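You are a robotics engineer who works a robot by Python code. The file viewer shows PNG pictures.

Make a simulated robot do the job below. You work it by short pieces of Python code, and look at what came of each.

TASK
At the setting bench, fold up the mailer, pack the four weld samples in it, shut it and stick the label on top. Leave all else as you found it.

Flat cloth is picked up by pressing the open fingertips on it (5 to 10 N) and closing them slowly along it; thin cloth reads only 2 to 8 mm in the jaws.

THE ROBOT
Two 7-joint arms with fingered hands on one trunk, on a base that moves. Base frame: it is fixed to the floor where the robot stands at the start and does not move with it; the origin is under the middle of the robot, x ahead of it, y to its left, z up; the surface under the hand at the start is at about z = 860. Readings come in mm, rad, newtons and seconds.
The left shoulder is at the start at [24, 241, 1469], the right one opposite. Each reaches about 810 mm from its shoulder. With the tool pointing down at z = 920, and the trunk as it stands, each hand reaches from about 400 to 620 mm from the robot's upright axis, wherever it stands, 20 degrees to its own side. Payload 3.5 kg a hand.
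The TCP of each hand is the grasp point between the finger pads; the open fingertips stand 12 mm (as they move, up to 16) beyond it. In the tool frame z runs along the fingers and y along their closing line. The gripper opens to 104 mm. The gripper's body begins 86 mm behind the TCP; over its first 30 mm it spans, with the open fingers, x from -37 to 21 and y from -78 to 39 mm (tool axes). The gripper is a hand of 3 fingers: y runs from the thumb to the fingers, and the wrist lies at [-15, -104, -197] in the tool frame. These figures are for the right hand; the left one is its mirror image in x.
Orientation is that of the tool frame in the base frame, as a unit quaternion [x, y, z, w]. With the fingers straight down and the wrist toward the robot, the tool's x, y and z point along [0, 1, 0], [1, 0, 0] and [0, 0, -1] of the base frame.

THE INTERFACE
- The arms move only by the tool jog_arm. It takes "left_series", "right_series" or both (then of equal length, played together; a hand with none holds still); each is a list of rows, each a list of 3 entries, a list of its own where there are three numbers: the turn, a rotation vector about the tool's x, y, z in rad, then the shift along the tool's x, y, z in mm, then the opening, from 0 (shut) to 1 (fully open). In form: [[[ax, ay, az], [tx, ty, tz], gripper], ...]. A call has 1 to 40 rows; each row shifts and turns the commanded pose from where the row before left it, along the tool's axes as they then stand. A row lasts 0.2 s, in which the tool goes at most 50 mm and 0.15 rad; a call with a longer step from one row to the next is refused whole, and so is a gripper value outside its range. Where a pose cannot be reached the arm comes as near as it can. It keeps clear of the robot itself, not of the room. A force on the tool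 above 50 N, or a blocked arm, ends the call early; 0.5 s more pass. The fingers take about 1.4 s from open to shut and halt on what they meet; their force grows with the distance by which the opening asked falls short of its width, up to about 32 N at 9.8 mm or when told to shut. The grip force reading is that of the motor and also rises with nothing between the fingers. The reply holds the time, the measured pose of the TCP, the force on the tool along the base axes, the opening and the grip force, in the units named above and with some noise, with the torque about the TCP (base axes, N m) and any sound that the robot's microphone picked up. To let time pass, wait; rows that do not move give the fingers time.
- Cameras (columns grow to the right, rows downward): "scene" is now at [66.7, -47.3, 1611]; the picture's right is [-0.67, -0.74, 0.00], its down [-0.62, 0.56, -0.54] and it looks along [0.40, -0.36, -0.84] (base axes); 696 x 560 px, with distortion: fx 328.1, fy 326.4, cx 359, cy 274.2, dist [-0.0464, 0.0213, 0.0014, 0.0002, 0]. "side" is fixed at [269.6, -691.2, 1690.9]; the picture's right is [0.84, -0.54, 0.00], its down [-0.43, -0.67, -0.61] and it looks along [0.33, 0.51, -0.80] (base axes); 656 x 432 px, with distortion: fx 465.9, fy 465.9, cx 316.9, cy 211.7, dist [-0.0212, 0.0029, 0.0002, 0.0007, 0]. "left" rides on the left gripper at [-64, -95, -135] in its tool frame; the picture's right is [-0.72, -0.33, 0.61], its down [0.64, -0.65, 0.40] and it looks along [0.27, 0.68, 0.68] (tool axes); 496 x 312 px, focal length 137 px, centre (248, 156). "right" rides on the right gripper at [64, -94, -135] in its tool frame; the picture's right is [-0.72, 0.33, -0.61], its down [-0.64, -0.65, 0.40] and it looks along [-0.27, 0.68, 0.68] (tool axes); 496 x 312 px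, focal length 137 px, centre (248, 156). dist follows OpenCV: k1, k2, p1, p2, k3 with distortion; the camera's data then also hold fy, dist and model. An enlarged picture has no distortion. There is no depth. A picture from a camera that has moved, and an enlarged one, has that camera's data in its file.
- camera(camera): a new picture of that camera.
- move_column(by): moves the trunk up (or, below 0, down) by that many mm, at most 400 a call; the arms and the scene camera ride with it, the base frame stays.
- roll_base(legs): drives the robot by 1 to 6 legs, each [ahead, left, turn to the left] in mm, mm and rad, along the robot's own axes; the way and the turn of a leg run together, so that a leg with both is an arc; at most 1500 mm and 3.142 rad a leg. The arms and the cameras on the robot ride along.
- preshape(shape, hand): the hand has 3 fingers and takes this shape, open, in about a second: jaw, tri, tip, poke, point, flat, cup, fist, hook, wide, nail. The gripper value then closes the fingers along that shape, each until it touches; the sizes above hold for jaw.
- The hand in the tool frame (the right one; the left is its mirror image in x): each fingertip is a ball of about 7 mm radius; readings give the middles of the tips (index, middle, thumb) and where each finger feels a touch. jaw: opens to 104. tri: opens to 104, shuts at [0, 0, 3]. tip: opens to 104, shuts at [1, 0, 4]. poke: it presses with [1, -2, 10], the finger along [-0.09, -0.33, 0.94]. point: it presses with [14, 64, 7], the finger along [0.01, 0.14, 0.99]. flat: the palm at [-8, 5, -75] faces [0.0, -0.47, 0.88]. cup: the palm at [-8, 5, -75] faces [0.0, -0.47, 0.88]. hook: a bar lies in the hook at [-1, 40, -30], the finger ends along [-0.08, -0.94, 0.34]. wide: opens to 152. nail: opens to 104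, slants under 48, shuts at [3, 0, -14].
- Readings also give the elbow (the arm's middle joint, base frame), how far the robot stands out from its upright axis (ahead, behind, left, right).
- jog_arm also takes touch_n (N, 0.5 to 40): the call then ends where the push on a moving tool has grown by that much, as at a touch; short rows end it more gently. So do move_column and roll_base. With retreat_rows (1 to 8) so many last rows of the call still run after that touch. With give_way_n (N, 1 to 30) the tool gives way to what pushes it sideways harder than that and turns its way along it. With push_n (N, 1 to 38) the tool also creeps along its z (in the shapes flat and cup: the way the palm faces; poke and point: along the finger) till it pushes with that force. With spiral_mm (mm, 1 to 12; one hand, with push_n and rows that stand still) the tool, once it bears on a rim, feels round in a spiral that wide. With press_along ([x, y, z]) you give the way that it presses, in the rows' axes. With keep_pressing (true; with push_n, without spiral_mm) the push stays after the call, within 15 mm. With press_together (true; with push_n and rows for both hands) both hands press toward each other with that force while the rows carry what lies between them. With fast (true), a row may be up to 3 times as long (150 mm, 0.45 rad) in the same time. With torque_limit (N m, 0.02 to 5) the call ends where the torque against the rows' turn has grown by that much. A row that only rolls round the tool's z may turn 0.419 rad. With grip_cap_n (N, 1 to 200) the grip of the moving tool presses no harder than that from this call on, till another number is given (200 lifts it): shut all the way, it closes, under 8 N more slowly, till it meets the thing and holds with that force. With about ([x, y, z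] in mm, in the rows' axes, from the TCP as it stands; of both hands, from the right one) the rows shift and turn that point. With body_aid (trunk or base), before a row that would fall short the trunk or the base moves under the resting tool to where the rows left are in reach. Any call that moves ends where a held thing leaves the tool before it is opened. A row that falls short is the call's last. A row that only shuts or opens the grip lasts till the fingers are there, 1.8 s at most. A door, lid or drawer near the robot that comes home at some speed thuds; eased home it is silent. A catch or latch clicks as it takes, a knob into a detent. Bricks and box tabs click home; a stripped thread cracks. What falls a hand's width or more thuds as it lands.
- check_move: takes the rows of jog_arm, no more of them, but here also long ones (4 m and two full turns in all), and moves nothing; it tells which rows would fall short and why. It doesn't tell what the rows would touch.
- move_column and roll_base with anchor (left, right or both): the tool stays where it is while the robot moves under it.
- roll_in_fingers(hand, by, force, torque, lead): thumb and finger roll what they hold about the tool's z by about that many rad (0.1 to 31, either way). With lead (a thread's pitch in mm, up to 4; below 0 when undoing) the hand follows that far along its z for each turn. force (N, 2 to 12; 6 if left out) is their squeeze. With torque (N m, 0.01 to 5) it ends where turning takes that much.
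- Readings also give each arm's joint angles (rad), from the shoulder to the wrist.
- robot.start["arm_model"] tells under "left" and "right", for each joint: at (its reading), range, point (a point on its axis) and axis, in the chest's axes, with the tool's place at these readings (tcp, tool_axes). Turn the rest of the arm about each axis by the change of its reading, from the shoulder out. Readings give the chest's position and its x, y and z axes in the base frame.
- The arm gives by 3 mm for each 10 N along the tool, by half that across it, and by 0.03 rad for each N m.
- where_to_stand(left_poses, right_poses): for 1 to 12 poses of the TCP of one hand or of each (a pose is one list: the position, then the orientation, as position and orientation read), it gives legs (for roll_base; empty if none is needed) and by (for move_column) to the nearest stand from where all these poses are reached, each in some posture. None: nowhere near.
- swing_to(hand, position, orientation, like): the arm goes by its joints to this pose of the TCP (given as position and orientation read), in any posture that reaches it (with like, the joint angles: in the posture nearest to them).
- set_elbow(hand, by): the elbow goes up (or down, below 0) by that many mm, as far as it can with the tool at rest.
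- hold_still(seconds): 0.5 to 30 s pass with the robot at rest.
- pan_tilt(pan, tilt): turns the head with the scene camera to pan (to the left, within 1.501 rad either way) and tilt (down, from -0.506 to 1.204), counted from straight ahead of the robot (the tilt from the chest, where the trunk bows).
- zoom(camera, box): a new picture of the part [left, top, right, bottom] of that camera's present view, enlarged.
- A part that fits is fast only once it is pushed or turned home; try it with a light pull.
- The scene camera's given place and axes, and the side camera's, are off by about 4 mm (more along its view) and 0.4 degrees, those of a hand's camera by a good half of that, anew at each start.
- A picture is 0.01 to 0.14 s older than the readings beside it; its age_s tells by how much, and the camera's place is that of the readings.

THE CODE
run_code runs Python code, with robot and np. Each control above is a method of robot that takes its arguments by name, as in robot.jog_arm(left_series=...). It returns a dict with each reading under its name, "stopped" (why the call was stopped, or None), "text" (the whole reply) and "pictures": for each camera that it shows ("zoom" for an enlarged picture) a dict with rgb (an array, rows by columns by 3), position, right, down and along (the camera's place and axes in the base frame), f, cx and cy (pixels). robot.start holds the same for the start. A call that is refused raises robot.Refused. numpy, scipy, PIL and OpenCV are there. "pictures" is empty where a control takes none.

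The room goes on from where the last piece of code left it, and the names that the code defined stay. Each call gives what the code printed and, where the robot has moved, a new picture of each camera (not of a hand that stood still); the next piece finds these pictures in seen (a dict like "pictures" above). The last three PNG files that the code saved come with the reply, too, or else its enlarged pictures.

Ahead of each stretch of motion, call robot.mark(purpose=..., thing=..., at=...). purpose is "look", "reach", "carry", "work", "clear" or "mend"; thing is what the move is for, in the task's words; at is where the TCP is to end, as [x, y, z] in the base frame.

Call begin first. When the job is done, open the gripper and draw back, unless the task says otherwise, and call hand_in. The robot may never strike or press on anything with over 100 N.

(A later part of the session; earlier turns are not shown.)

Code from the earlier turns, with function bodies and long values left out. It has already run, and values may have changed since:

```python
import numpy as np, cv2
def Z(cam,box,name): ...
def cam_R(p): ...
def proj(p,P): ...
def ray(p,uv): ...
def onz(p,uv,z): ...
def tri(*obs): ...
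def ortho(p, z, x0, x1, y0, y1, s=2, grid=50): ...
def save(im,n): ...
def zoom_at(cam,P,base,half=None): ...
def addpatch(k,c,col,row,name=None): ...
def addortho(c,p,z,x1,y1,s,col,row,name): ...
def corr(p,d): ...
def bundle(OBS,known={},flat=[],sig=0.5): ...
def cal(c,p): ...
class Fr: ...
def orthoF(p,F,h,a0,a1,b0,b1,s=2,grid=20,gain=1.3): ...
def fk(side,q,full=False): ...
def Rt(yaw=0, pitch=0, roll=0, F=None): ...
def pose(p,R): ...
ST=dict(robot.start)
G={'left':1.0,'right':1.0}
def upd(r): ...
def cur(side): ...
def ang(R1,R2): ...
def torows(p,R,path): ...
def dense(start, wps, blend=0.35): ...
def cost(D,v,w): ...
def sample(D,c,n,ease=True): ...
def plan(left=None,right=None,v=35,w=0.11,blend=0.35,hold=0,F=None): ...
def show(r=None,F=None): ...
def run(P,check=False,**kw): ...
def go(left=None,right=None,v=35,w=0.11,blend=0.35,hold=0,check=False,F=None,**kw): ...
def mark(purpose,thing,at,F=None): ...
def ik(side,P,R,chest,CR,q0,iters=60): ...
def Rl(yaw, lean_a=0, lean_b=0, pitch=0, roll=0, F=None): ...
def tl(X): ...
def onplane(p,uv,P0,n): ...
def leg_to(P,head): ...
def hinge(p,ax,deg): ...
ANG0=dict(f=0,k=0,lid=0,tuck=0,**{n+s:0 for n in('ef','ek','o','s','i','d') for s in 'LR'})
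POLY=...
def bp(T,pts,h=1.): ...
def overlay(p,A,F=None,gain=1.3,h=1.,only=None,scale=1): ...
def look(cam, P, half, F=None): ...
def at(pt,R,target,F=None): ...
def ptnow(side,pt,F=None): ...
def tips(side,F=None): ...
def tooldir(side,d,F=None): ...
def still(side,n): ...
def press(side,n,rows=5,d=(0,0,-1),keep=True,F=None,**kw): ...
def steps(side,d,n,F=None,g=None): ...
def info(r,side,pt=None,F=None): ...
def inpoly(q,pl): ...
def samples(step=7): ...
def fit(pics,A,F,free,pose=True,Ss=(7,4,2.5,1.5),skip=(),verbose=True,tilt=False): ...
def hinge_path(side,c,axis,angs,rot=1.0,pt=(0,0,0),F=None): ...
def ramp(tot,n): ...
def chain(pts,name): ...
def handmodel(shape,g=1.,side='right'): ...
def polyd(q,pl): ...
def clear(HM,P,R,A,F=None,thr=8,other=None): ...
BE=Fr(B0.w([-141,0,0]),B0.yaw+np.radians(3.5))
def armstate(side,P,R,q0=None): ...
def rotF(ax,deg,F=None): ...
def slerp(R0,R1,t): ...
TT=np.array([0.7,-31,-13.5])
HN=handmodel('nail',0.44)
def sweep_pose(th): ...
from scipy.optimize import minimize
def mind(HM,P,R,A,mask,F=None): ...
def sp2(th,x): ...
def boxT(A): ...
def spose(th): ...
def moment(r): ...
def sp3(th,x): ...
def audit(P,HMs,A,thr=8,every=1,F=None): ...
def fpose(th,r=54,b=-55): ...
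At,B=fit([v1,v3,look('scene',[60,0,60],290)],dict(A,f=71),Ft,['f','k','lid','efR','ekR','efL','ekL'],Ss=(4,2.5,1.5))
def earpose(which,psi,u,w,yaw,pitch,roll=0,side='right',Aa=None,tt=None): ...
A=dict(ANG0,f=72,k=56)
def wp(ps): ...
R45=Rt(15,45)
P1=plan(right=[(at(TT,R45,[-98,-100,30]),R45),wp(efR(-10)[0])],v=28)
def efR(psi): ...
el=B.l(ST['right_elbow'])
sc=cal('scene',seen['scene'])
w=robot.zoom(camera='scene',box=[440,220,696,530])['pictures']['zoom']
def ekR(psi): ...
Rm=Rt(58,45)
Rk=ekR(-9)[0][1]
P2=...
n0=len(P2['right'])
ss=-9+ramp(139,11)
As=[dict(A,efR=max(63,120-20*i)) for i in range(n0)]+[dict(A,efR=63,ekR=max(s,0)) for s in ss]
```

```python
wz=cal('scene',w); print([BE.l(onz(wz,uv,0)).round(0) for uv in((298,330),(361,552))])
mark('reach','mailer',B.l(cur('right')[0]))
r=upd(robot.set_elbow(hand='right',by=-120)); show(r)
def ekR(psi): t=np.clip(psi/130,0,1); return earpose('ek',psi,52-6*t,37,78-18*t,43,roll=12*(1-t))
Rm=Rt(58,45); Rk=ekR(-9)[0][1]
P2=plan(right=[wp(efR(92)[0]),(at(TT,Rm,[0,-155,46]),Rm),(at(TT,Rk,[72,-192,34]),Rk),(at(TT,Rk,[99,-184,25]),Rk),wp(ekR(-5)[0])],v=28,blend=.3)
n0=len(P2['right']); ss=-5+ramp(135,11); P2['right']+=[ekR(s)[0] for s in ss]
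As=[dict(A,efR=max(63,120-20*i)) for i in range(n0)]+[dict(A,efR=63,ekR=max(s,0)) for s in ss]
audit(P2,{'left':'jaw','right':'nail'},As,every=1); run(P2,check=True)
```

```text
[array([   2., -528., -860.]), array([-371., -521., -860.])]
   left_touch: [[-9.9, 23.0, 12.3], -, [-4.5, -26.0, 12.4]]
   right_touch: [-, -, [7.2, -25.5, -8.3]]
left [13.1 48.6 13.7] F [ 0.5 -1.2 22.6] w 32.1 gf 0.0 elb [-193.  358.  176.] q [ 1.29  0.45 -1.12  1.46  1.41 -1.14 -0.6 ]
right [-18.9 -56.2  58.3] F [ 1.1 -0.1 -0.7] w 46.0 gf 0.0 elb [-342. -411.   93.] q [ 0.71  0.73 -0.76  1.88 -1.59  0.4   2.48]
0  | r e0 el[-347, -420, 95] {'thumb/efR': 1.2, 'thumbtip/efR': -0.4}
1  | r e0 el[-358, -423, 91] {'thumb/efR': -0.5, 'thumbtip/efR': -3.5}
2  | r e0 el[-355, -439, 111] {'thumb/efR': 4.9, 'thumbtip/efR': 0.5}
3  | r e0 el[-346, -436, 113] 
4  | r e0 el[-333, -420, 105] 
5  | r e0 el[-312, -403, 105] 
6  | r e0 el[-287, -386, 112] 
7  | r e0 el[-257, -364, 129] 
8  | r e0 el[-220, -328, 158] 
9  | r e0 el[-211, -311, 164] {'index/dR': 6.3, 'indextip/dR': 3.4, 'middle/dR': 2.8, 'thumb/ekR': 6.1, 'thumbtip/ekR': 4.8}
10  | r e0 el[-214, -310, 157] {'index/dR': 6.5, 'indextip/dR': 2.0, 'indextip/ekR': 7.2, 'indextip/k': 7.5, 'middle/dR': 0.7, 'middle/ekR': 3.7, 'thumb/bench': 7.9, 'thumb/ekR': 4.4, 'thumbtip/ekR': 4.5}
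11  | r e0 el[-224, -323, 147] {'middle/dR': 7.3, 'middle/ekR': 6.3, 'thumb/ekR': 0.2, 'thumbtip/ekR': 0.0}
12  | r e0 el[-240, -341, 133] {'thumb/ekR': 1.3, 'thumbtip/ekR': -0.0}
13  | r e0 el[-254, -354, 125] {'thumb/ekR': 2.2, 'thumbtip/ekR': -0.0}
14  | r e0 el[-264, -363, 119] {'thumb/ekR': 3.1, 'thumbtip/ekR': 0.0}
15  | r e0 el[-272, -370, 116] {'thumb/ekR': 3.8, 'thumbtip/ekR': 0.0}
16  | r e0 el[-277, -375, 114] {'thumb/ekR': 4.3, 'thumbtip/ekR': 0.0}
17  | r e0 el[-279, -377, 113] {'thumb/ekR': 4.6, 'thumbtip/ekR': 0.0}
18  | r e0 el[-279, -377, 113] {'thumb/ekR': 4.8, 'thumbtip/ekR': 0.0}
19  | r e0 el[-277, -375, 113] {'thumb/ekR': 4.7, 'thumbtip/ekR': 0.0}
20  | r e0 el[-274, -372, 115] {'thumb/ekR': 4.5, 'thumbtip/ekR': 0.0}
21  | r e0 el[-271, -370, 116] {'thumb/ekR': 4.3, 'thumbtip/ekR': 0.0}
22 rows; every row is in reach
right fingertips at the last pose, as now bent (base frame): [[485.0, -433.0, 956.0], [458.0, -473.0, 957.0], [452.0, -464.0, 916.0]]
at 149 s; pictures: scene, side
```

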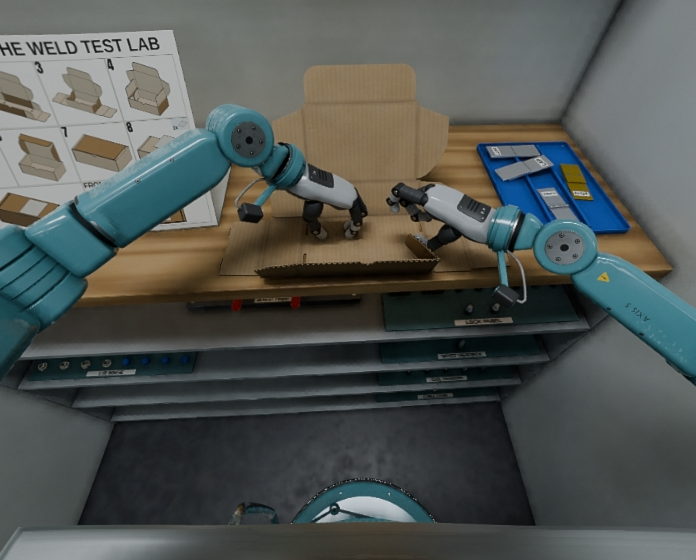

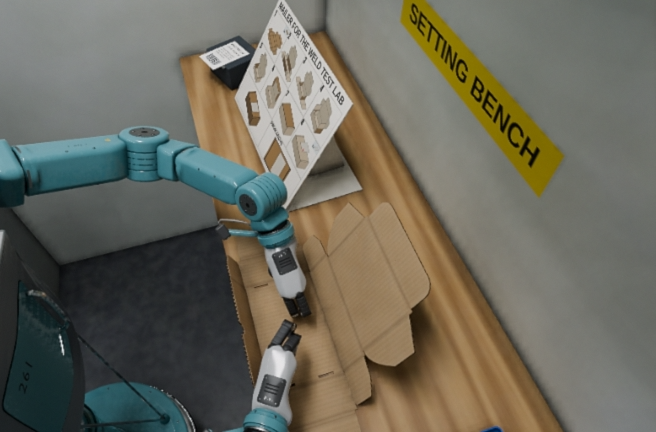

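```python
mark('work','mailer',B.l(P2['right'][-1][0]))
P2['right']+=[P2['right'][-1]]*1
r=run(P2); show(r); info(r,'right')
v1=look('scene',[20,-60,30],200); v2=look('left',[20,-100,30],130); v3=look('side',[20,-60,30],200)
At,Ft=fit([v1,v2,v3],dict(A,f=72,efR=65,ekR=126),B,['f','efR','k','ekR'],Ss=(10,6,3,2,1.2))
save(overlay(v1,At,Ft,h=1,scale=1.5),'a1.png')
```

```text
left_touch: [[-10.3, 22.4, 12.0], -, [-3.4, -27.0, 11.5]]
   right_touch: [-, -, [-1.4, -25.1, -5.6]]
left [13.3 48.8 13.4] F [ 0.2 -0.8 21.6] w 33.4 gf 0.1 elb [-191.  357.  174.] q [ 1.3   0.45 -1.12  1.46  1.41 -1.14 -0.6 ]
right [ 70.4 -53.8  66.9] F [-0.3 -0.9  0.2] w 46.2 gf 0.1 elb [-270. -362.  107.] q [ 0.96  0.52 -0.76  1.42 -1.29  0.64  2.14]
right tips [[76.5, -42.0, 98.0], [60.6, -88.2, 98.1], [52.7, -82.0, 56.2]] touch [None, None, [-1.4, -25.1, -5.6]] meanF None 
fit n 249 med 0.04 pose in B0 [-55.7  -2.4] yaw 2.23 {'f': 70.5, 'efR': 67.6, 'k': 53.2, 'ekR': 134.2}
at 154 s; pictures: scene, right, side, a1.png
```

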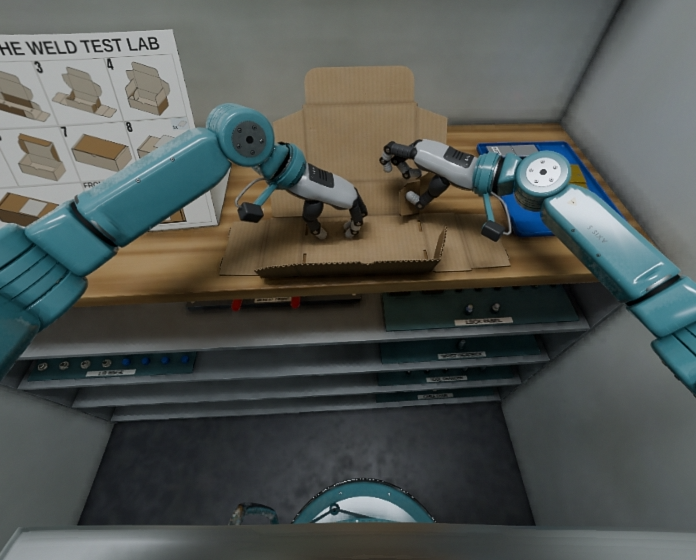

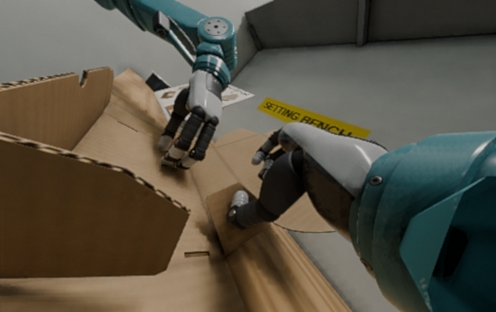

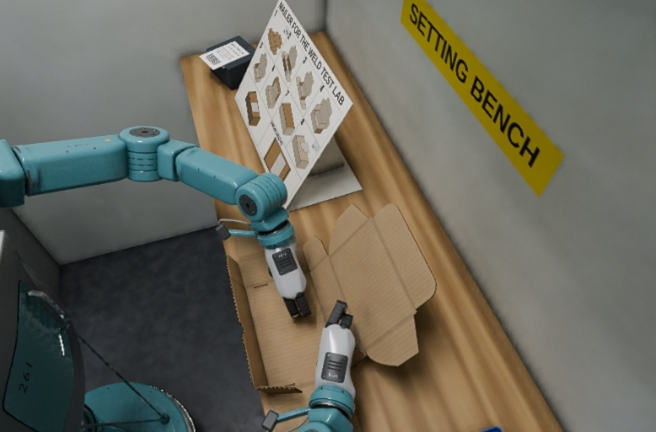

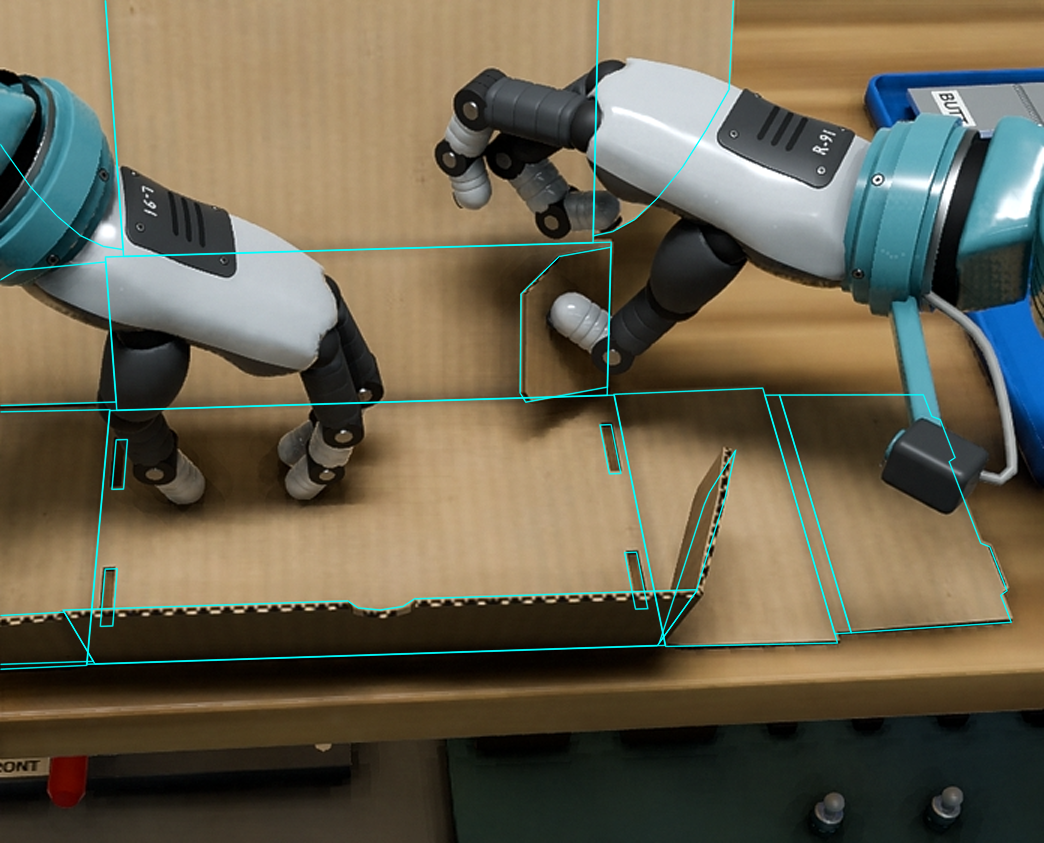

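```python
A=dict(ANG0,f=71,k=56,efR=68,ekR=70)
RL=Rt(8,28)
P3=plan(right=[wp(ekR(85)[0]),(at(TT,Rt(55,40),[45,-165,75]),Rt(55,40)),(at(TT,RL,[-110,-222,60]),RL)],v=30,blend=.35)
q=ST['right_joint angles']
for i,(P_,R_,g) in enumerate(P3['right']):
    q,e,el=armstate('right',P_,R_,q); print(i,round(e),q.round(2),el.round(0),clear(HN,P_,R_,dict(A,ekR=max(70,125-25*i))))
run(P3,check=True)
```

```text
0 0 [ 0.94  0.53 -0.72  1.41 -1.23  0.7   2.05] [-276. -367.  107.] {'thumbtip/ekR': 7.5}
1 0 [ 0.93  0.56 -0.66  1.39 -1.16  0.8   1.94] [-281. -375.  108.] {}
2 0 [ 0.92  0.64 -0.67  1.46 -1.2   0.73  2.07] [-291. -395.  116.] {}
3 0 [ 0.93  0.73 -0.71  1.55 -1.28  0.64  2.24] [-302. -417.  128.] {}
4 0 [ 0.92  0.84 -0.77  1.69 -1.43  0.51  2.48] [-320. -440.  140.] {}
5 0 [ 0.92  0.95 -0.86  1.84 -1.73  0.39  2.87] [-338. -461.  157.] {}
6 0 [ 0.56  0.74 -0.37  1.97 -2.06  0.71  2.98] [-369. -422.   83.] {}
7 0 [ 0.41  0.52 -0.13  2.09 -2.26  0.95  2.98] [-390. -374.   37.] {}
8 0 [ 0.33  0.36 -0.01  2.2  -2.42  1.11  2.98] [-406. -333.   13.] {}
9 0 [ 0.27  0.24  0.06  2.3  -2.56  1.22  2.98] [-419. -299.   -2.] {}
10 0 [ 0.22  0.14  0.1   2.39 -2.69  1.3   2.98] [-432. -269.  -10.] {}
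11 0 [ 0.18  0.06  0.11  2.46 -2.8   1.35  2.98] [-443. -246.  -14.] {}
12 6 [ 0.16  0.02  0.11  2.49 -2.84  1.37  2.98] [-449. -235.  -15.] {}
13 rows; every row is in reach
right fingertips at the last pose, as now bent (base frame): [[310.0, -561.0, 948.0], [263.0, -564.0, 961.0], [256.0, -553.0, 920.0]]
at 154 s; pictures: scene, side
```

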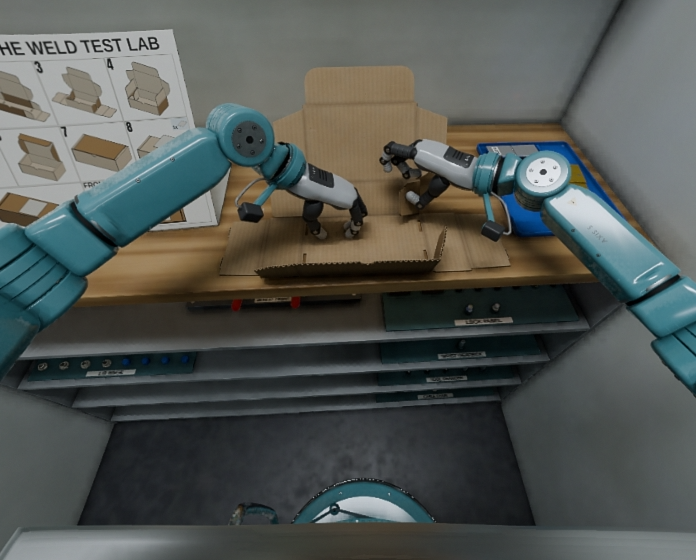

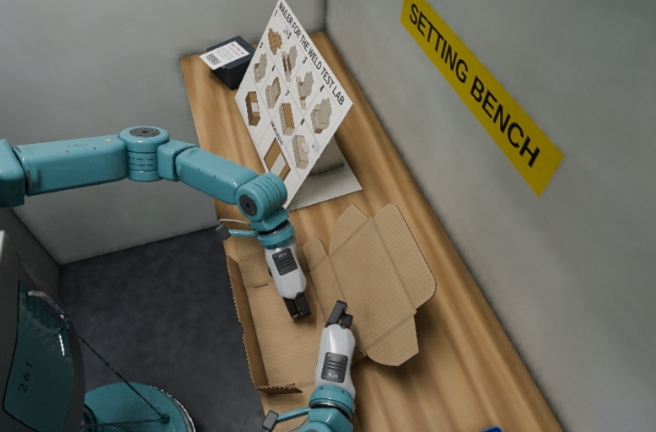

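```python
mark('clear','mailer',B.l(cur('right')[0])+[0,0,140])
r=upd(robot.move_column(by=140,anchor='left')); show(r); print(B.l(ST['chest position']),ST['chest axes'])
v1=look('scene',[20,0,30],270); v3=look('side',[20,0,30],270); v2=look('left',[20,-100,30],130)
At,Ft=fit([v1,v2,v3],A,B,['f','efR','k','ekR','lid'],Ss=(8,5,3,2,1.2))
save(overlay(v1,At,Ft,h=1,scale=1.5),'a1.png')
```

```text
left_touch: [[-10.6, 23.8, 11.5], -, [-4.3, -26.8, 12.5]]
left [13.4 48.8 13.6] F [-3.  -0.  23.2] w 32.3 gf 0.0 elb [-237.  290.  273.] q [ 1.06  0.23 -1.15  0.89  1.48 -0.94 -1.05]
right [ 70.7 -53.1 204.1] F [-0.1  0.3  0. ] w 44.7 gf 0.1 elb [-275. -352.  285.] q [ 1.04  0.49 -0.98  1.18 -0.94  0.6   1.89]
[-523.4587   19.6195  429.4   ] [[0.9475, -0.3123, -0.0683], [0.313, 0.9498, 0.0001], [0.0648, -0.0214, 0.9977]]
fit n 413 med 0.01 pose in B0 [-55.7  -1.8] yaw 2.23 {'f': 71.0, 'efR': 65.7, 'k': 50.7, 'ekR': 66.2, 'lid': -0.2}
at 157 s; pictures: scene, right, side, a1.png
```

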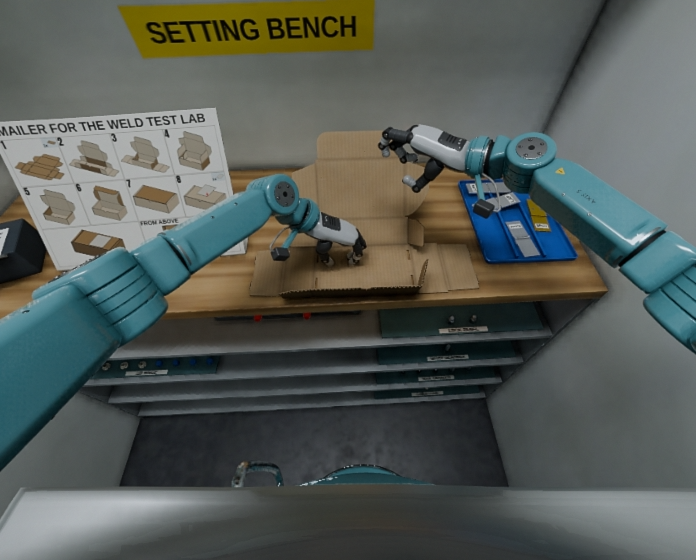

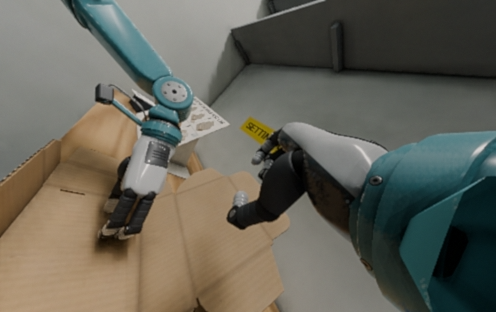

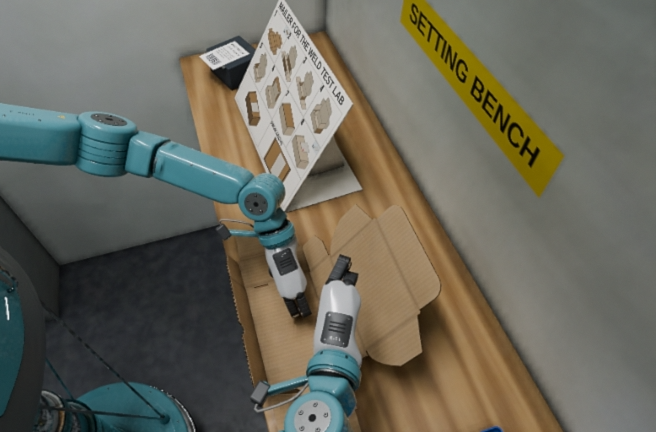

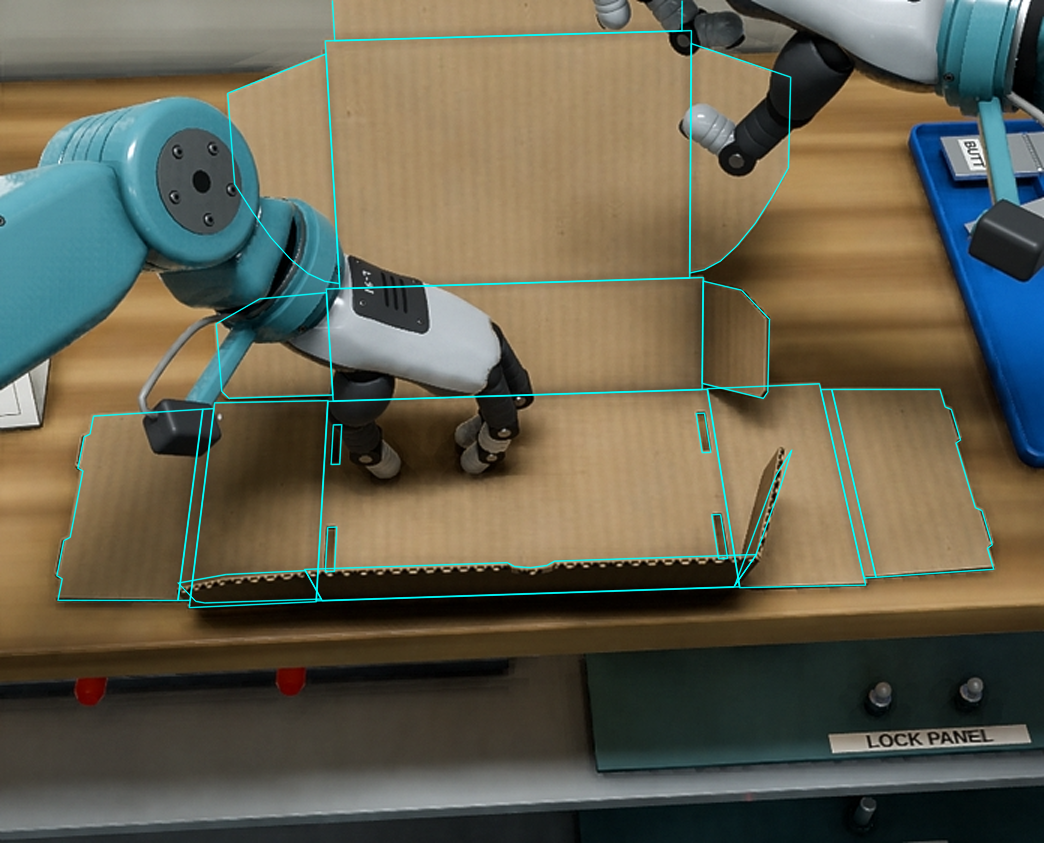

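```python
B=Ft; A=dict(ANG0,f=71,k=51,efR=66,ekR=66)
w1=look('scene',[15,60,50],90); save(cv2.resize(np.clip(w1['rgb']*1.6,0,255).astype(np.uint8),None,fx=1.5,fy=1.5,interpolation=cv2.INTER_CUBIC),'a1.png')
pl,Rl_=cur('left'); HJ=handmodel('jaw',0.29,'left')
im=cv2.resize(np.clip(w1['rgb']*1.6,0,255).astype(np.uint8),None,fx=1.5,fy=1.5,interpolation=cv2.INTER_CUBIC)
for p_,r_,n_ in zip(*HJ):
    X_=pl+Rl_@p_; uv=proj(w1,X_)*1.5; rr=r_*w1['f']/((X_-w1['position'])@w1['along'])*1.5
    cv2.circle(im,(int(uv[0]),int(uv[1])),int(rr),(0,255,255),1)
save(im,'a2.png'); print(ST['left_fingertips'])
```

```text
[[-6.3, 22.4, 4.1], [11.8, 22.3, 3.5], [0.1, -24.2, 3.1]]
at 157 s; pictures: a1.png, a2.png
```

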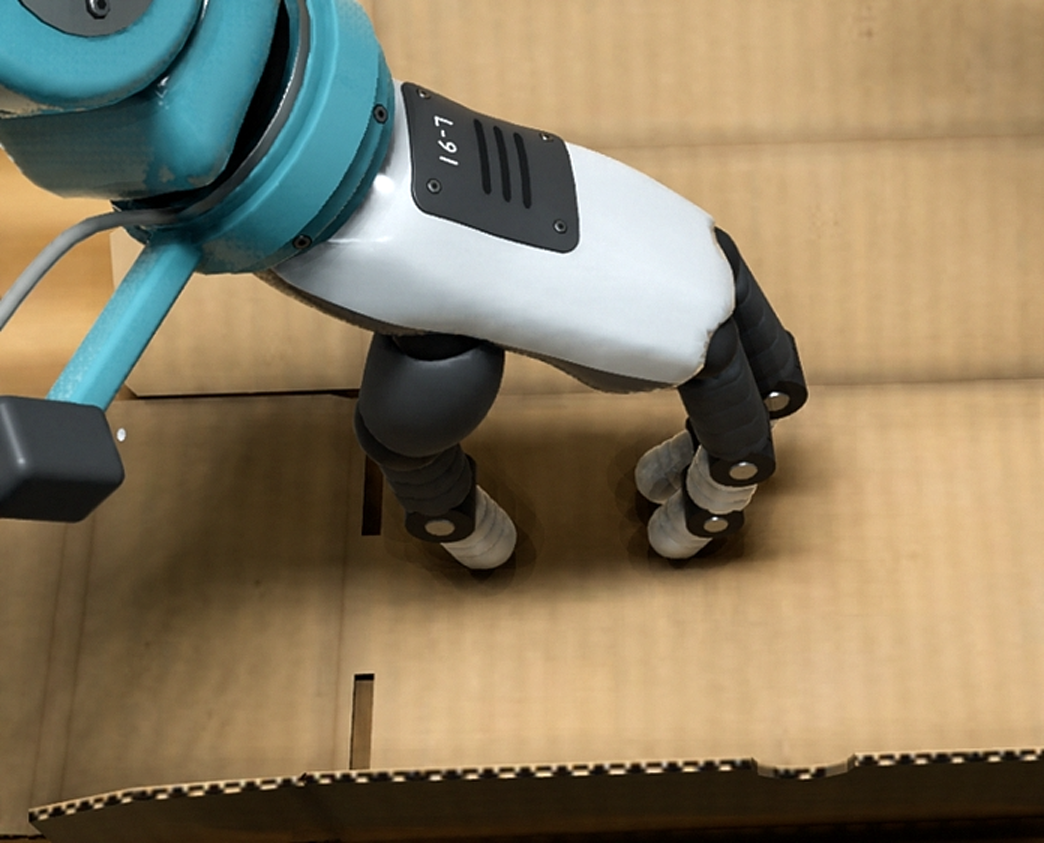

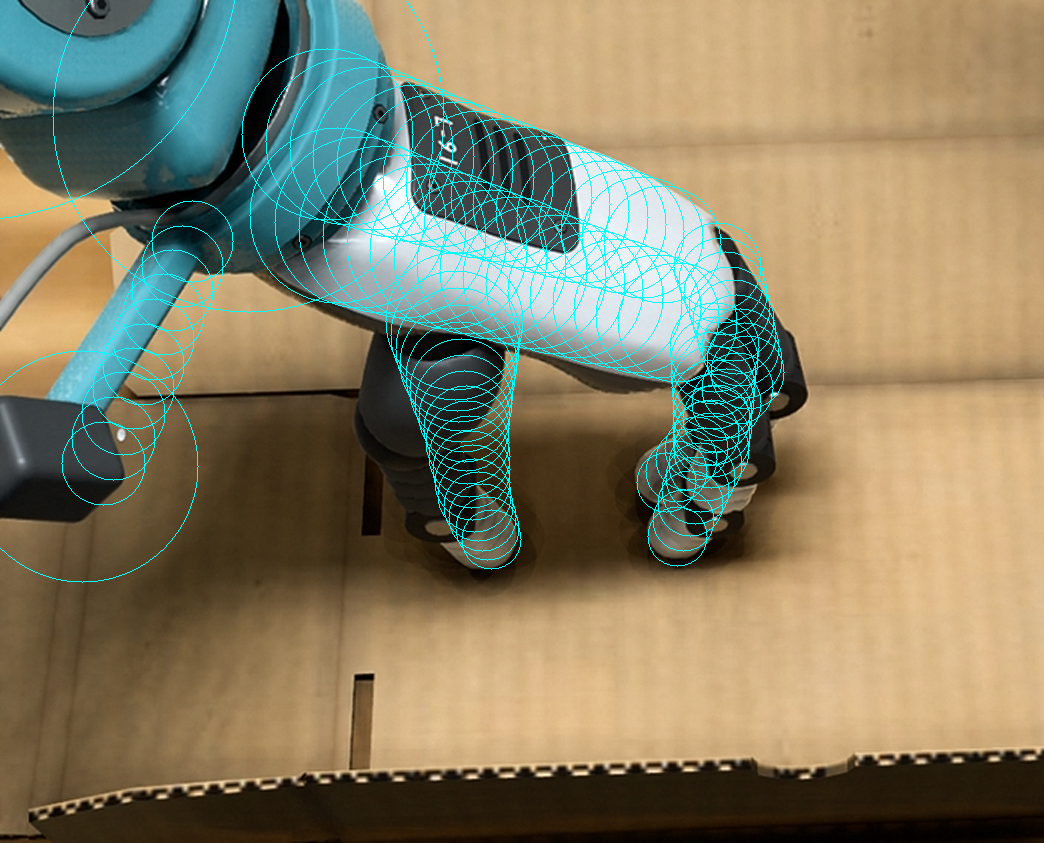

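```python
ex=Rl_[:,0]; J={}
for nm,uv,x in[('IP',(437,526),-8.5),('MCP',(398,438),0),('bulge',(432,385),-1),('iPIP',(741,470),-16.5),('iDIP',(714,524),-14),('mPIP',(777,401),3)]:
    J[nm]=(Rl_.T@(onplane(w1,np.array(uv)/1.5,pl+ex*x,ex)-pl)).round(1)
print(J)
_hm=handmodel
def handmodel(shape,g=1.,side='right'):
    if shape!='jaw': return _hm(shape,g,side)
    y=7.5+52*g
    def L(p0,p3,p1): return [np.interp(g,[0,.3,1],[p0[i],p3[i],p1[i]]) for i in range(3)]
    th=[((0,-y,2.5),7.5),(L((0,-24,-14),(0,-36,-16),(0,-53.6,-17)),9),(L((1,-42,-38),(1,-46,-43),(1,-42,-45)),10),(L((2,-33,-62),(2,-35,-65),(2,-33,-66)),15),((3,-28,-92),15)]
    ix=[((6,y,3.5),7.5),(L((6,20,-7),(6,33,-8),(6,55,-11)),8),(L((8,33,-31),(8,41,-32),(8,46,-36)),9),((8,31,-75),10)]
    md=[((-11,y,4),7.5),(L((-11,22,-4),(-11,36,-6),(-11,63,-10)),8),(L((-12,42,-28),(-12,51,-31),(-12,60,-39)),9),((-12,35,-78),10)]
    S=[]
    for Lk,n in((th,'thumb'),(ix,'index'),(md,'middle')):
        S.append((np.array(Lk[0][0],float),7.5,n+'tip')); S+=chain(Lk,n)
    for x in(-13,9): S+=chain([((x,25,-83),14),((x-5,-48,-128),19)],'palm')
    S+=[(np.array([-15,-66,-146.]),40,'collar'),(np.array([-15,-104,-197.]),50,'wrist'),(np.array([67,-100,-141.]),20,'cam')]+chain([((20,-72,-152),8),((64,-98,-142),8)],'cam')
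    P=np.array([s[0] for s in S])
    if side=='left': P[:,0]*=-1
    return P,np.array([s[1] for s in S]),np.array([s[2] for s in S])
def alld(HM,P,R,A,F=None,keys=None):
    F=F or B; pts=F.l(P+HM[0]@R.T); T=boxT(A); D={}
    for k in (keys or POLY):
        q=(np.c_[pts,np.ones(len(pts))]@np.linalg.inv(T[k]).T)[:,:3]; D[k]=polyd(q,POLY[k])-HM[1]
    return D,pts
def Apose(x):
    yaw,pit,lean,g,ta,tb=x; g=np.clip(g,0,1); R=Rl(yaw,0,lean,pit); th=np.array([0,-(7.5+52*g),2.5])
    return B.w(at(th,R,[ta,tb,9.8])),R,g
def Acost(x,k,gap,prev=None):
    P_,R_,g=Apose(x); HM=handmodel('jaw',g,'left'); Aq=dict(A,k=k,ekL=5*(gap==0)); D,pts=alld(HM,P_,R_,Aq,keys=['base','oL','k','ekL','dL','lid','f','efL'])
    d=np.min(list(D.values()),0); it=np.linalg.norm(HM[0]-HM[0][HM[2]=='indextip'][0],axis=1)<12; tt=np.linalg.norm(HM[0]-HM[0][0],axis=1)<9
    it&=np.char.startswith(HM[2],'index')
    w=np.where(it|tt,-0.5,np.where(np.char.startswith(HM[2],'middle'),4,4)); w[np.isin(HM[2],['palm','collar','wrist','cam'])]=12
    q=(np.linalg.inv(boxT(Aq)['k'])@np.r_[pts[HM[2]=='indextip'][0],1])[:3]
    c=np.sum(np.maximum(0,w-d)**2)+4*(q[2]+7.5+gap)**2+0.15*(q[0]-66.5-50)**2+0.15*max(0,q[1]-108)**2+0.1*max(0,x[5]-88)**2+0.02*(x[4]-5)**2+0.002*(x[0]**2+(x[2]-30)**2)+1e3*max(0,x[3]-1)**2
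    if prev is not None: c+=np.sum(((x-prev)/[8,8,8,1,.3,.3])**2)
    return c,q
best=None
for x0 in([20,25,30,.55,10,88],[0,20,50,.6,5,90],[35,25,20,.7,0,80]):
    s=minimize(lambda x:Acost(x*[1,1,1,.01,1,1],88,0)[0],np.array(x0)/[1,1,1,.01,1,1],method='Powell',options=dict(maxfev=900,xtol=.1,ftol=.005)); x=s.x*[1,1,1,.01,1,1]
    P_,R_,g=Apose(x); print(x.round(2),round(s.fun,1),Acost(x,88,0)[1].round(1),clear(handmodel('jaw',g,'left'),P_,R_,dict(A,k=88,ekL=5)))
    if best is None or s.fun<best[0]: best=(s.fun,x)
```

```text
{'IP': array([ -8.5, -34.9, -20.1]), 'MCP': array([  0. , -40.7, -45.6]), 'bulge': array([ -1. , -31.2, -65.5]), 'iPIP': array([-16.5,  36.6, -37.9]), 'iDIP': array([-14. ,  30.5, -12.9]), 'mPIP': array([  3. ,  48.5, -35.8])}
[-11.17  33.71  33.49   0.64  11.31 111.65] 108.9 [123.4 120.2  -8. ] {'index/dL': 2.4, 'index/ekL': -0.4, 'indextip/ekL': 1.8, 'middle/ekL': 6.1, 'middletip/ekL': 6.9, 'thumb/base': 5.2, 'thumb/bench': 5.1, 'thumb/oL': 3.1, 'thumbtip/base': 1.2, 'thumbtip/bench': 2.3, 'thumbtip/oL': 0.3}
[-28.85   2.53  68.39   0.63  10.39 110.53] 73.0 [117.5  96.7  -8.5] {'collar/bench': -2.7, 'collar/iL': 0.1, 'index/dL': 5.6, 'index/ekL': 2.0, 'index/k': 1.8, 'index/lid': 6.1, 'indextip/ekL': 3.8, 'indextip/k': 1.0, 'indextip/lid': 6.7, 'thumb/base': 4.8, 'thumb/bench': 3.4, 'thumb/oL': 1.4, 'thumbtip/base': 0.8, 'thumbtip/bench': 2.3, 'thumbtip/oL': 0.3, 'wrist/bench': -12.6}
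[ 27.67  36.54  16.59   1.   -10.87  79.76] 201.5 [131.5 137.5  -7.4] {'index/dL': 1.7, 'index/ekL': 3.3, 'indextip/ekL': 4.3, 'middle/ekL': 3.9, 'middletip/ekL': -0.6, 'thumb/base': 4.7, 'thumb/bench': 6.7, 'thumbtip/base': 0.3, 'thumbtip/bench': 2.3}
at 157 s; pictures: none, as the robot has not moved
```

```python
_HC={}
def handmodel(shape,g=1.,side='right'):
    key=(shape,round(float(g),2),side)
    if key in _HC: return _HC[key]
    g=key[1]
    if shape!='jaw': _HC[key]=_hm(shape,g,side); return _HC[key]
    y=7.5+52*g
    def L(p0,p3,p1): return [np.interp(g,[0,.3,1],[p0[i],p3[i],p1[i]]) for i in range(3)]
    th=[((0,-y,2.5),7.5),(L((0,-24,-15),(0,-35,-18),(0,-53.6,-17)),9),(L((1,-38,-40),(1,-42,-44),(1,-42,-45)),10),(L((2,-30,-62),(2,-32,-65),(2,-33,-66)),15),((3,-28,-92),15)]
    ix=[((6,y,3.5),7.5),(L((6,19,-8),(6,31,-10),(6,55,-11)),8),(L((8,31,-34),(8,38,-35),(8,46,-36)),9),((8,31,-75),10)]
    md=[((-11,y,4),7.5),(L((-11,21,-5),(-11,35,-7),(-11,63,-10)),8),(L((-12,41,-30),(-12,49,-33),(-12,60,-39)),9),((-12,35,-78),10)]
    S=[]
    for Lk,n in((th,'thumb'),(ix,'index'),(md,'middle')):
        S.append((np.array(Lk[0][0],float),7.5,n+'tip')); S+=chain(Lk,n)
    for x in(-13,9): S+=chain([((x,25,-83),14),((x-5,-48,-128),19)],'palm')
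    S+=[(np.array([-15,-66,-146.]),40,'collar'),(np.array([-15,-104,-197.]),50,'wrist'),(np.array([67,-100,-141.]),20,'cam')]+chain([((20,-72,-152),8),((64,-98,-142),8)],'cam')
    P=np.array([s[0] for s in S])
    if side=='left': P[:,0]*=-1
    _HC[key]=(P,np.array([s[1] for s in S]),np.array([s[2] for s in S])); return _HC[key]
from scipy.optimize import differential_evolution
def Acost(x,k,ekL=6):
    P_,R_,g=Apose(x); HM=handmodel('jaw',g,'left'); Aq=dict(A,k=k,ekL=ekL); D,pts=alld(HM,P_,R_,Aq,keys=['base','oL','k','ekL','dL','lid','efL'])
    tip=HM[0][HM[2]=='indextip'][0]; it=(np.linalg.norm(HM[0]-tip,axis=1)<22)&np.char.startswith(HM[2],'index'); tt=np.linalg.norm(HM[0]-HM[0][0],axis=1)<12
    T=boxT(Aq); q=(np.c_[pts,np.ones(len(pts))]@np.linalg.inv(T['k']).T)[:,:3]
    dc=np.minimum(D['k'],D['ekL']); j=np.where(it)[0][np.argmin(dc[it])]
    c=4*dc[j]**2+0.2*max(0,q[j,1]-112)**2+2*max(0,q[j,2]+5.5)**2+0.1*max(0,110-q[j,0])**2
    c+=np.sum(np.maximum(0,3-dc[~it&(np.linalg.norm(HM[0]-tip,axis=1)>30)|np.char.startswith(HM[2],'middle')])**2)
    c+=np.sum(np.maximum(0,6-np.minimum(D['dL'],D['lid']))**2)+np.sum(np.maximum(0,6-D['efL'])**2)+np.sum(np.maximum(0,np.where(np.isin(HM[2],['collar','wrist','cam']),15,1)-(pts[:,2]-2-HM[1]))[~tt]**2)
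    c+=0.2*max(0,x[5]-90)**2+0.01*(x[4]-0)**2+0.003*(x[2]-20)**2
    return c,q[j]
for seed in(0,1):
    s=differential_evolution(lambda x:Acost(x,88)[0],[(-30,50),(0,45),(0,60),(.4,.95),(-35,30),(70,115)],seed=seed,maxiter=28,popsize=9,polish=False,tol=.001); x=s.x
    P_,R_,g=Apose(x); print(x.round(2),round(s.fun,1),Acost(x,88)[1].round(1),clear(handmodel('jaw',g,'left'),P_,R_,dict(A,k=88,ekL=6)))
```

```text
[-24.95   1.18  58.17   0.41  28.14  98.42] 43.3 [101.   82.9  -9. ] {'index/dL': 7.6, 'index/ekL': 6.5, 'index/k': 3.6, 'indextip/k': 1.5, 'palm/ekL': 4.5, 'thumb/base': 1.6, 'thumb/bench': 3.6, 'thumb/oL': 2.5, 'thumbtip/base': 0.2, 'thumbtip/bench': 2.2, 'thumbtip/oL': 4.0}
[-13.67  25.71  52.52   0.76   4.8   92.71] 51.5 [129.5 123.1  -7.6] {'index/dL': 4.4, 'index/ekL': 0.3, 'middle/ekL': 6.9, 'thumb/base': 3.0, 'thumb/bench': 5.0, 'thumb/oL': 6.2, 'thumbtip/base': 0.4, 'thumbtip/bench': 2.4}
at 157 s; pictures: none, as the robot has not moved
```

```python
def Acost2(x,k,ekL,gap):
    P_,R_,g=Apose(x); HM=handmodel('jaw',g,'left'); Aq=dict(A,k=k,ekL=ekL); D,pts=alld(HM,P_,R_,Aq,keys=['k','ekL','dL','lid','efL'])
    tip=HM[0][HM[2]=='indextip'][0]; dt=np.linalg.norm(HM[0]-tip,axis=1); it=(dt<28)&np.char.startswith(HM[2],'index'); tt=np.linalg.norm(HM[0]-HM[0][0],axis=1)<12
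    T=boxT(Aq); q=(np.c_[pts,np.ones(len(pts))]@np.linalg.inv(T['k']).T)[:,:3]; qt=q[HM[2]=='indextip'][0]
    dc=np.minimum(D['k'],D['ekL']); j=np.where(it)[0][np.argmin(dc[it])]
    c=4*(dc[j]-gap)**2+(0.15 if gap==0 else .03)*max(0,q[j,1]-112)**2+2*max(0,q[j,2]+6)**2+0.6*max(0,qt[0]-66.5-51)**2
    c+=np.sum(np.maximum(0,3-dc[~it])**2)
    c+=np.sum(np.maximum(0,5-np.minimum(D['dL'],D['lid']))**2)+np.sum(np.maximum(0,6-D['efL'])**2)+np.sum(np.maximum(0,np.where(np.isin(HM[2],['collar','wrist','cam']),15,1)-(pts[:,2]-2-HM[1]))[~tt]**2)
    return c,q[j],qt
res={}
for ta,tb in((12,92),(22,92),(22,97)):
    out=[]
    for k,ek,gap in((88,6,0),(51,0,2)):
        s=differential_evolution(lambda x:Acost2(np.r_[x,ta,tb],k,ek,gap)[0],[(-35,30),(-10,40),(20,62),(.4,1.)],seed=1,maxiter=25,popsize=9,polish=False,tol=.001); x=np.r_[s.x,ta,tb]
        P_,R_,g=Apose(x); c,qj,qt=Acost2(x,k,ek,gap); out.append(x)
        print(k,x.round(2),round(c,1),qj.round(0),qt.round(0),{a:b for a,b in clear(handmodel('jaw',g,'left'),P_,R_,dict(A,k=k,ekL=ek)).items() if 'bench' not in a})
    res[ta,tb]=out
```

```text
88 [-8.77  1.48 47.92  0.49 12.   92.  ] 33.5 [88. 82. -8.] [88. 82. -8.] {'index/dL': 4.2, 'index/ekL': 0.5, 'index/k': 2.4, 'indextip/k': 0.8, 'middle/ekL': 7.1, 'middle/k': 6.6, 'middletip/base': 6.6, 'middletip/k': 3.8, 'palm/dL': 4.2, 'palm/ekL': -0.1, 'thumb/base': 3.1, 'thumb/oL': 7.7, 'thumbtip/base': 0.3}
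51 [14.13 10.89 23.86  1.   12.   92.  ] 70.2 [129. 127. -11.] [120. 122. -34.] {'index/dL': 3.0, 'index/ekL': -2.2, 'middle/ekL': 6.1, 'thumb/base': 4.5, 'thumbtip/base': 0.3}
88 [-14.09  26.74  49.5    0.57  22.    92.  ] 42.6 [128. 121.  -8.] [114. 102. -16.] {'collar/efL': 5.6, 'index/dL': 3.1, 'index/ekL': 0.4, 'index/k': 7.2, 'middle/ekL': 6.2, 'thumb/base': 2.0, 'thumb/oL': 5.8, 'thumbtip/base': 0.4}
51 [20.23 14.15 20.02  0.93 22.   92.  ] 34.8 [132. 134.  -8.] [122. 131. -31.] {'index/dL': 4.8, 'index/ekL': 0.4, 'middle/ekL': 7.6, 'thumb/base': 4.7, 'thumbtip/base': 0.3}
88 [-16.85  24.16  49.64   0.55  22.    97.  ] 33.9 [128. 121.  -8.] [113. 103. -15.] {'index/dL': 3.8, 'index/ekL': 0.6, 'index/k': 6.0, 'indextip/ekL': 7.3, 'indextip/k': 7.2, 'thumb/base': 1.8, 'thumb/oL': 3.7, 'thumbtip/base': 0.3, 'thumbtip/oL': 5.2}
51 [15.   13.35 23.65  0.9  22.   97.  ] 33.2 [132. 132.  -9.] [121. 126. -31.] {'index/dL': 4.6, 'index/ekL': 0.5, 'thumb/base': 5.9, 'thumb/oL': 7.9, 'thumbtip/base': 0.3, 'thumbtip/oL': 5.2}
at 157 s; pictures: none, as the robot has not moved
```

```python
RL=Rt(8,28)
for wps in ([(at(TT,Rt(20,55),[-20,-170,150]),Rt(20,55)),(at(TT,Rt(8,45),[-90,-215,90]),Rt(8,45)),(at(TT,RL,[-135,-228,30]),RL)],
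            [(at(TT,Rt(10,43),[0,-150,160]),Rt(10,43)),(at(TT,RL,[-135,-228,30]),RL)]):
    P3=plan(right=wps,v=35,blend=.35); q=ST['right_joint angles']
    for i,(P_,R_,g) in enumerate(P3['right']):
        q,e,el=armstate('right',P_,R_,q); print(i,round(e),q.round(2),el.round(0))
    print()
```

```text
0 0 [ 1.    0.53 -0.98  1.25 -0.96  0.53  1.91] [-289. -362.  279.]
1 0 [ 0.94  0.6  -0.99  1.38 -0.98  0.39  1.96] [-306. -381.  273.]
2 0 [ 0.89  0.68 -1.01  1.51 -1.02  0.22  2.01] [-326. -400.  269.]
3 0 [ 0.86  0.75 -1.07  1.61 -1.05  0.03  2.06] [-341. -416.  271.]
4 0 [ 0.85  0.82 -1.15  1.7  -1.04 -0.16  2.07] [-352. -430.  277.]
5 0 [ 0.82  0.86 -1.2   1.77 -1.01 -0.33  2.04] [-364. -439.  277.]
6 0 [ 0.77  0.89 -1.21  1.83 -0.99 -0.49  2.  ] [-377. -445.  273.]
7 0 [ 0.71  0.92 -1.23  1.9  -0.96 -0.63  1.96] [-391. -450.  270.]
8 0 [ 0.66  0.96 -1.24  1.95 -0.91 -0.73  1.91] [-405. -457.  271.]
9 0 [ 0.61  0.99 -1.26  2.   -0.86 -0.82  1.87] [-416. -463.  271.]
10 0 [ 0.58  1.02 -1.29  2.02 -0.79 -0.85  1.83] [-424. -467.  273.]
11 0 [ 0.59  1.03 -1.31  2.03 -0.68 -0.84  1.77] [-426. -470.  276.]
12 0 [ 0.59  1.04 -1.34  2.03 -0.59 -0.83  1.72] [-427. -471.  278.]
13 0 [ 0.6   1.04 -1.35  2.02 -0.54 -0.83  1.69] [-427. -471.  279.]

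0 0 [ 1.02  0.53 -1.    1.24 -0.97  0.53  1.94] [-286. -361.  283.]
1 0 [ 1.01  0.6  -1.06  1.37 -1.03  0.36  2.06] [-297. -380.  285.]
2 0 [ 1.08  0.7  -1.25  1.49 -1.13  0.13  2.28] [-302. -402.  304.]
3 0 [ 1.37  0.76 -1.73  1.59 -1.01 -0.22  2.41] [-290. -416.  360.]
4 0 [ 1.49  0.76 -1.93  1.68 -0.78 -0.43  2.29] [-285. -418.  383.]
5 0 [ 1.53  0.76 -2.01  1.76 -0.63 -0.59  2.19] [-285. -419.  390.]
6 0 [ 1.53  0.76 -2.04  1.82 -0.53 -0.75  2.12] [-285. -419.  390.]
7 0 [ 1.52  0.76 -2.05  1.87 -0.45 -0.9   2.07] [-286. -419.  386.]
8 0 [ 1.49  0.77 -2.07  1.93 -0.41 -1.03  2.05] [-291. -423.  379.]
9 0 [ 1.45  0.81 -2.1   1.97 -0.43 -1.05  2.05] [-301. -432.  372.]
10 0 [ 1.42  0.85 -2.12  2.   -0.46 -1.05  2.06] [-312. -440.  366.]
11 0 [ 1.38  0.89 -2.15  2.01 -0.49 -1.05  2.08] [-322. -448.  360.]
12 0 [ 1.35  0.92 -2.18  2.02 -0.52 -1.05  2.1 ] [-333. -454.  354.]
13 0 [ 1.31  0.95 -2.21  2.02 -0.55 -1.05  2.11] [-341. -459.  349.]
14 0 [ 1.3   0.96 -2.22  2.02 -0.57 -1.04  2.13] [-345. -461.  347.]
at 157 s; pictures: none, as the robot has not moved
```

```python
tgt=at(TT,RL,[-135,-228,28])
qT,e,el=armstate('right',B.w(tgt),RL,[0.0,0.3,-0.3,2.0,0,-0.8,0.4]); print(qT.round(2),e,el.round(0))
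q0=np.array(ST['right_joint angles']); C=np.array(ST['chest position']); CR=np.array(ST['chest axes']).T
pl,Rl_=cur('left'); HJ=handmodel('jaw',0.3,'left')
for t in np.linspace(0,1,9):
    p_,T_,pts,_=fk('right',q0+(qT-q0)*t,True); P_=C+CR@p_; R_=CR@T_
    print(round(t,2),B.l(P_).round(0),B.l(C+CR@pts[3]).round(0),clear(HN,P_,R_,A,thr=25,other=(HJ,pl,Rl_)))
```

```text
[-0.15  0.46 -0.22  2.02  0.04 -0.57  0.38] 0.0002635862102987965 [-550. -348.  155.]
0.0 [ 71. -52. 205.] [-279. -351.  284.] {}
0.12 [ 65. -44. 205.] [-301. -351.  252.] {}
0.25 [ 60. -52. 201.] [-328. -350.  224.] {}
0.38 [ 54. -73. 189.] [-359. -350.  200.] {}
0.5 [  43. -102.  166.] [-394. -349.  180.] {}
0.62 [  23. -136.  136.] [-431. -349.  165.] {}
0.75 [  -8. -169.  100.] [-470. -349.  156.] {}
0.88 [ -49. -199.   64.] [-509. -348.  153.] {}
1.0 [-102. -224.   31.] [-550. -348.  155.] {}
at 157 s; pictures: none, as the robot has not moved
```

```python
import inspect
ps=look('side',[20,0,20],330); pc=look('scene',[20,0,20],380)
save(overlay(ps,A),'a.png') if False else None
from PIL import Image
Image.fromarray(overlay(ps,A)).save('a.png'); Image.fromarray(overlay(pc,A)).save('b.png')
print(A, G)
print(POLY)
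```

```text
{'f': 71, 'k': 51, 'lid': 0, 'tuck': 0, 'efL': 0, 'efR': 66, 'ekL': 0, 'ekR': 66, 'oL': 0, 'oR': 0, 'sL': 0, 'sR': 0, 'iL': 0, 'iR': 0, 'dL': 0, 'dR': 0, 'tp': 0, 'tr': 0, 'tz': 0} {'left': np.float64(0.3), 'right': np.float64(0.44)}
{'base': [(-66.5, -107.5), (-66.5, 107.5), (66.5, 107.5), (66.5, -107.5)], 'f': [(-66.5, -104.5), (-66.5, 104.5), (-129.5, 104.5), (-129.5, 11), (-122, 7.5), (-119, 0), (-122, -7.5), (-129.5, -11), (-129.5, -104.5)], 'k': [(66.5, -104.5), (66.5, 104.5), (129.3, 104.5), (129.3, -104.5)], 'lid': [(129.3, -97), (129.3, 97), (259, 97), (259, -97)], 'tuck': [(259, -92), (259, 92), (296, 92), (305, 89), (313, 81), (316.5, 70), (316.5, -70), (313, -81), (305, -89), (296, -92)], 'ekL': [(70, 104.5), (70, 163), (74, 166.7), (112, 166.7), (125, 141.5), (127.3, 104.5)], 'efL': [(-70, 104.5), (-70, 163), (-74, 166.7), (-112, 166.7), (-125, 141.5), (-127.3, 104.5)], 'oL': [(-67, 107.5), (-68, 171.5), (68, 171.5), (67, 107.5)], 'sL': [(-63.7, 171.5), (-63.5, 177.7), (63.5, 177.7), (63.7, 171.5)], 'iL': [(-63.5, 177.7), (-61, 238.7), (-48, 238.7), (-46, 241.7), (-24, 241.7), (-22, 238.7), (22, 238.7), (24, 241.7), (46, 241.7), (48, 238.7), (61, 238.7), (63.5, 177.7)], 'dL': [(132, 97), (133.5, 105), (138, 114), (146, 123), (158, 133), (172, 142), (187, 150.5), (234, 150.5), (252.5, 97)], 'ekR': [(70, -104.5), (70, -163), (74, -166.7), (112, -166.7), (125, -141.5), (127.3, -104.5)], 'efR': [(-70, -104.5), (-70, -163), (-74, -166.7), (-112, -166.7), (-125, -141.5), (-127.3, -104.5)], 'oR': [(-67, -107.5), (-68, -171.5), (68, -171.5), (67, -107.5)], 'sR': [(-63.7, -171.5), (-63.5, -177.7), (63.5, -177.7), (63.7, -171.5)], 'iR': [(-63.5, -177.7), (-61, -238.7), (-48, -238.7), (-46, -241.7), (-24, -241.7), (-22, -238.7), (22, -238.7), (24, -241.7),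 (46, -241.7), (48, -238.7), (61, -238.7), (63.5, -177.7)], 'dR': [(132, -97), (133.5, -105), (138, -114), (146, -123), (158, -133), (172, -142), (187, -150.5), (234, -150.5), (252.5, -97)]}
at 157 s; pictures: a.png, b.png
```

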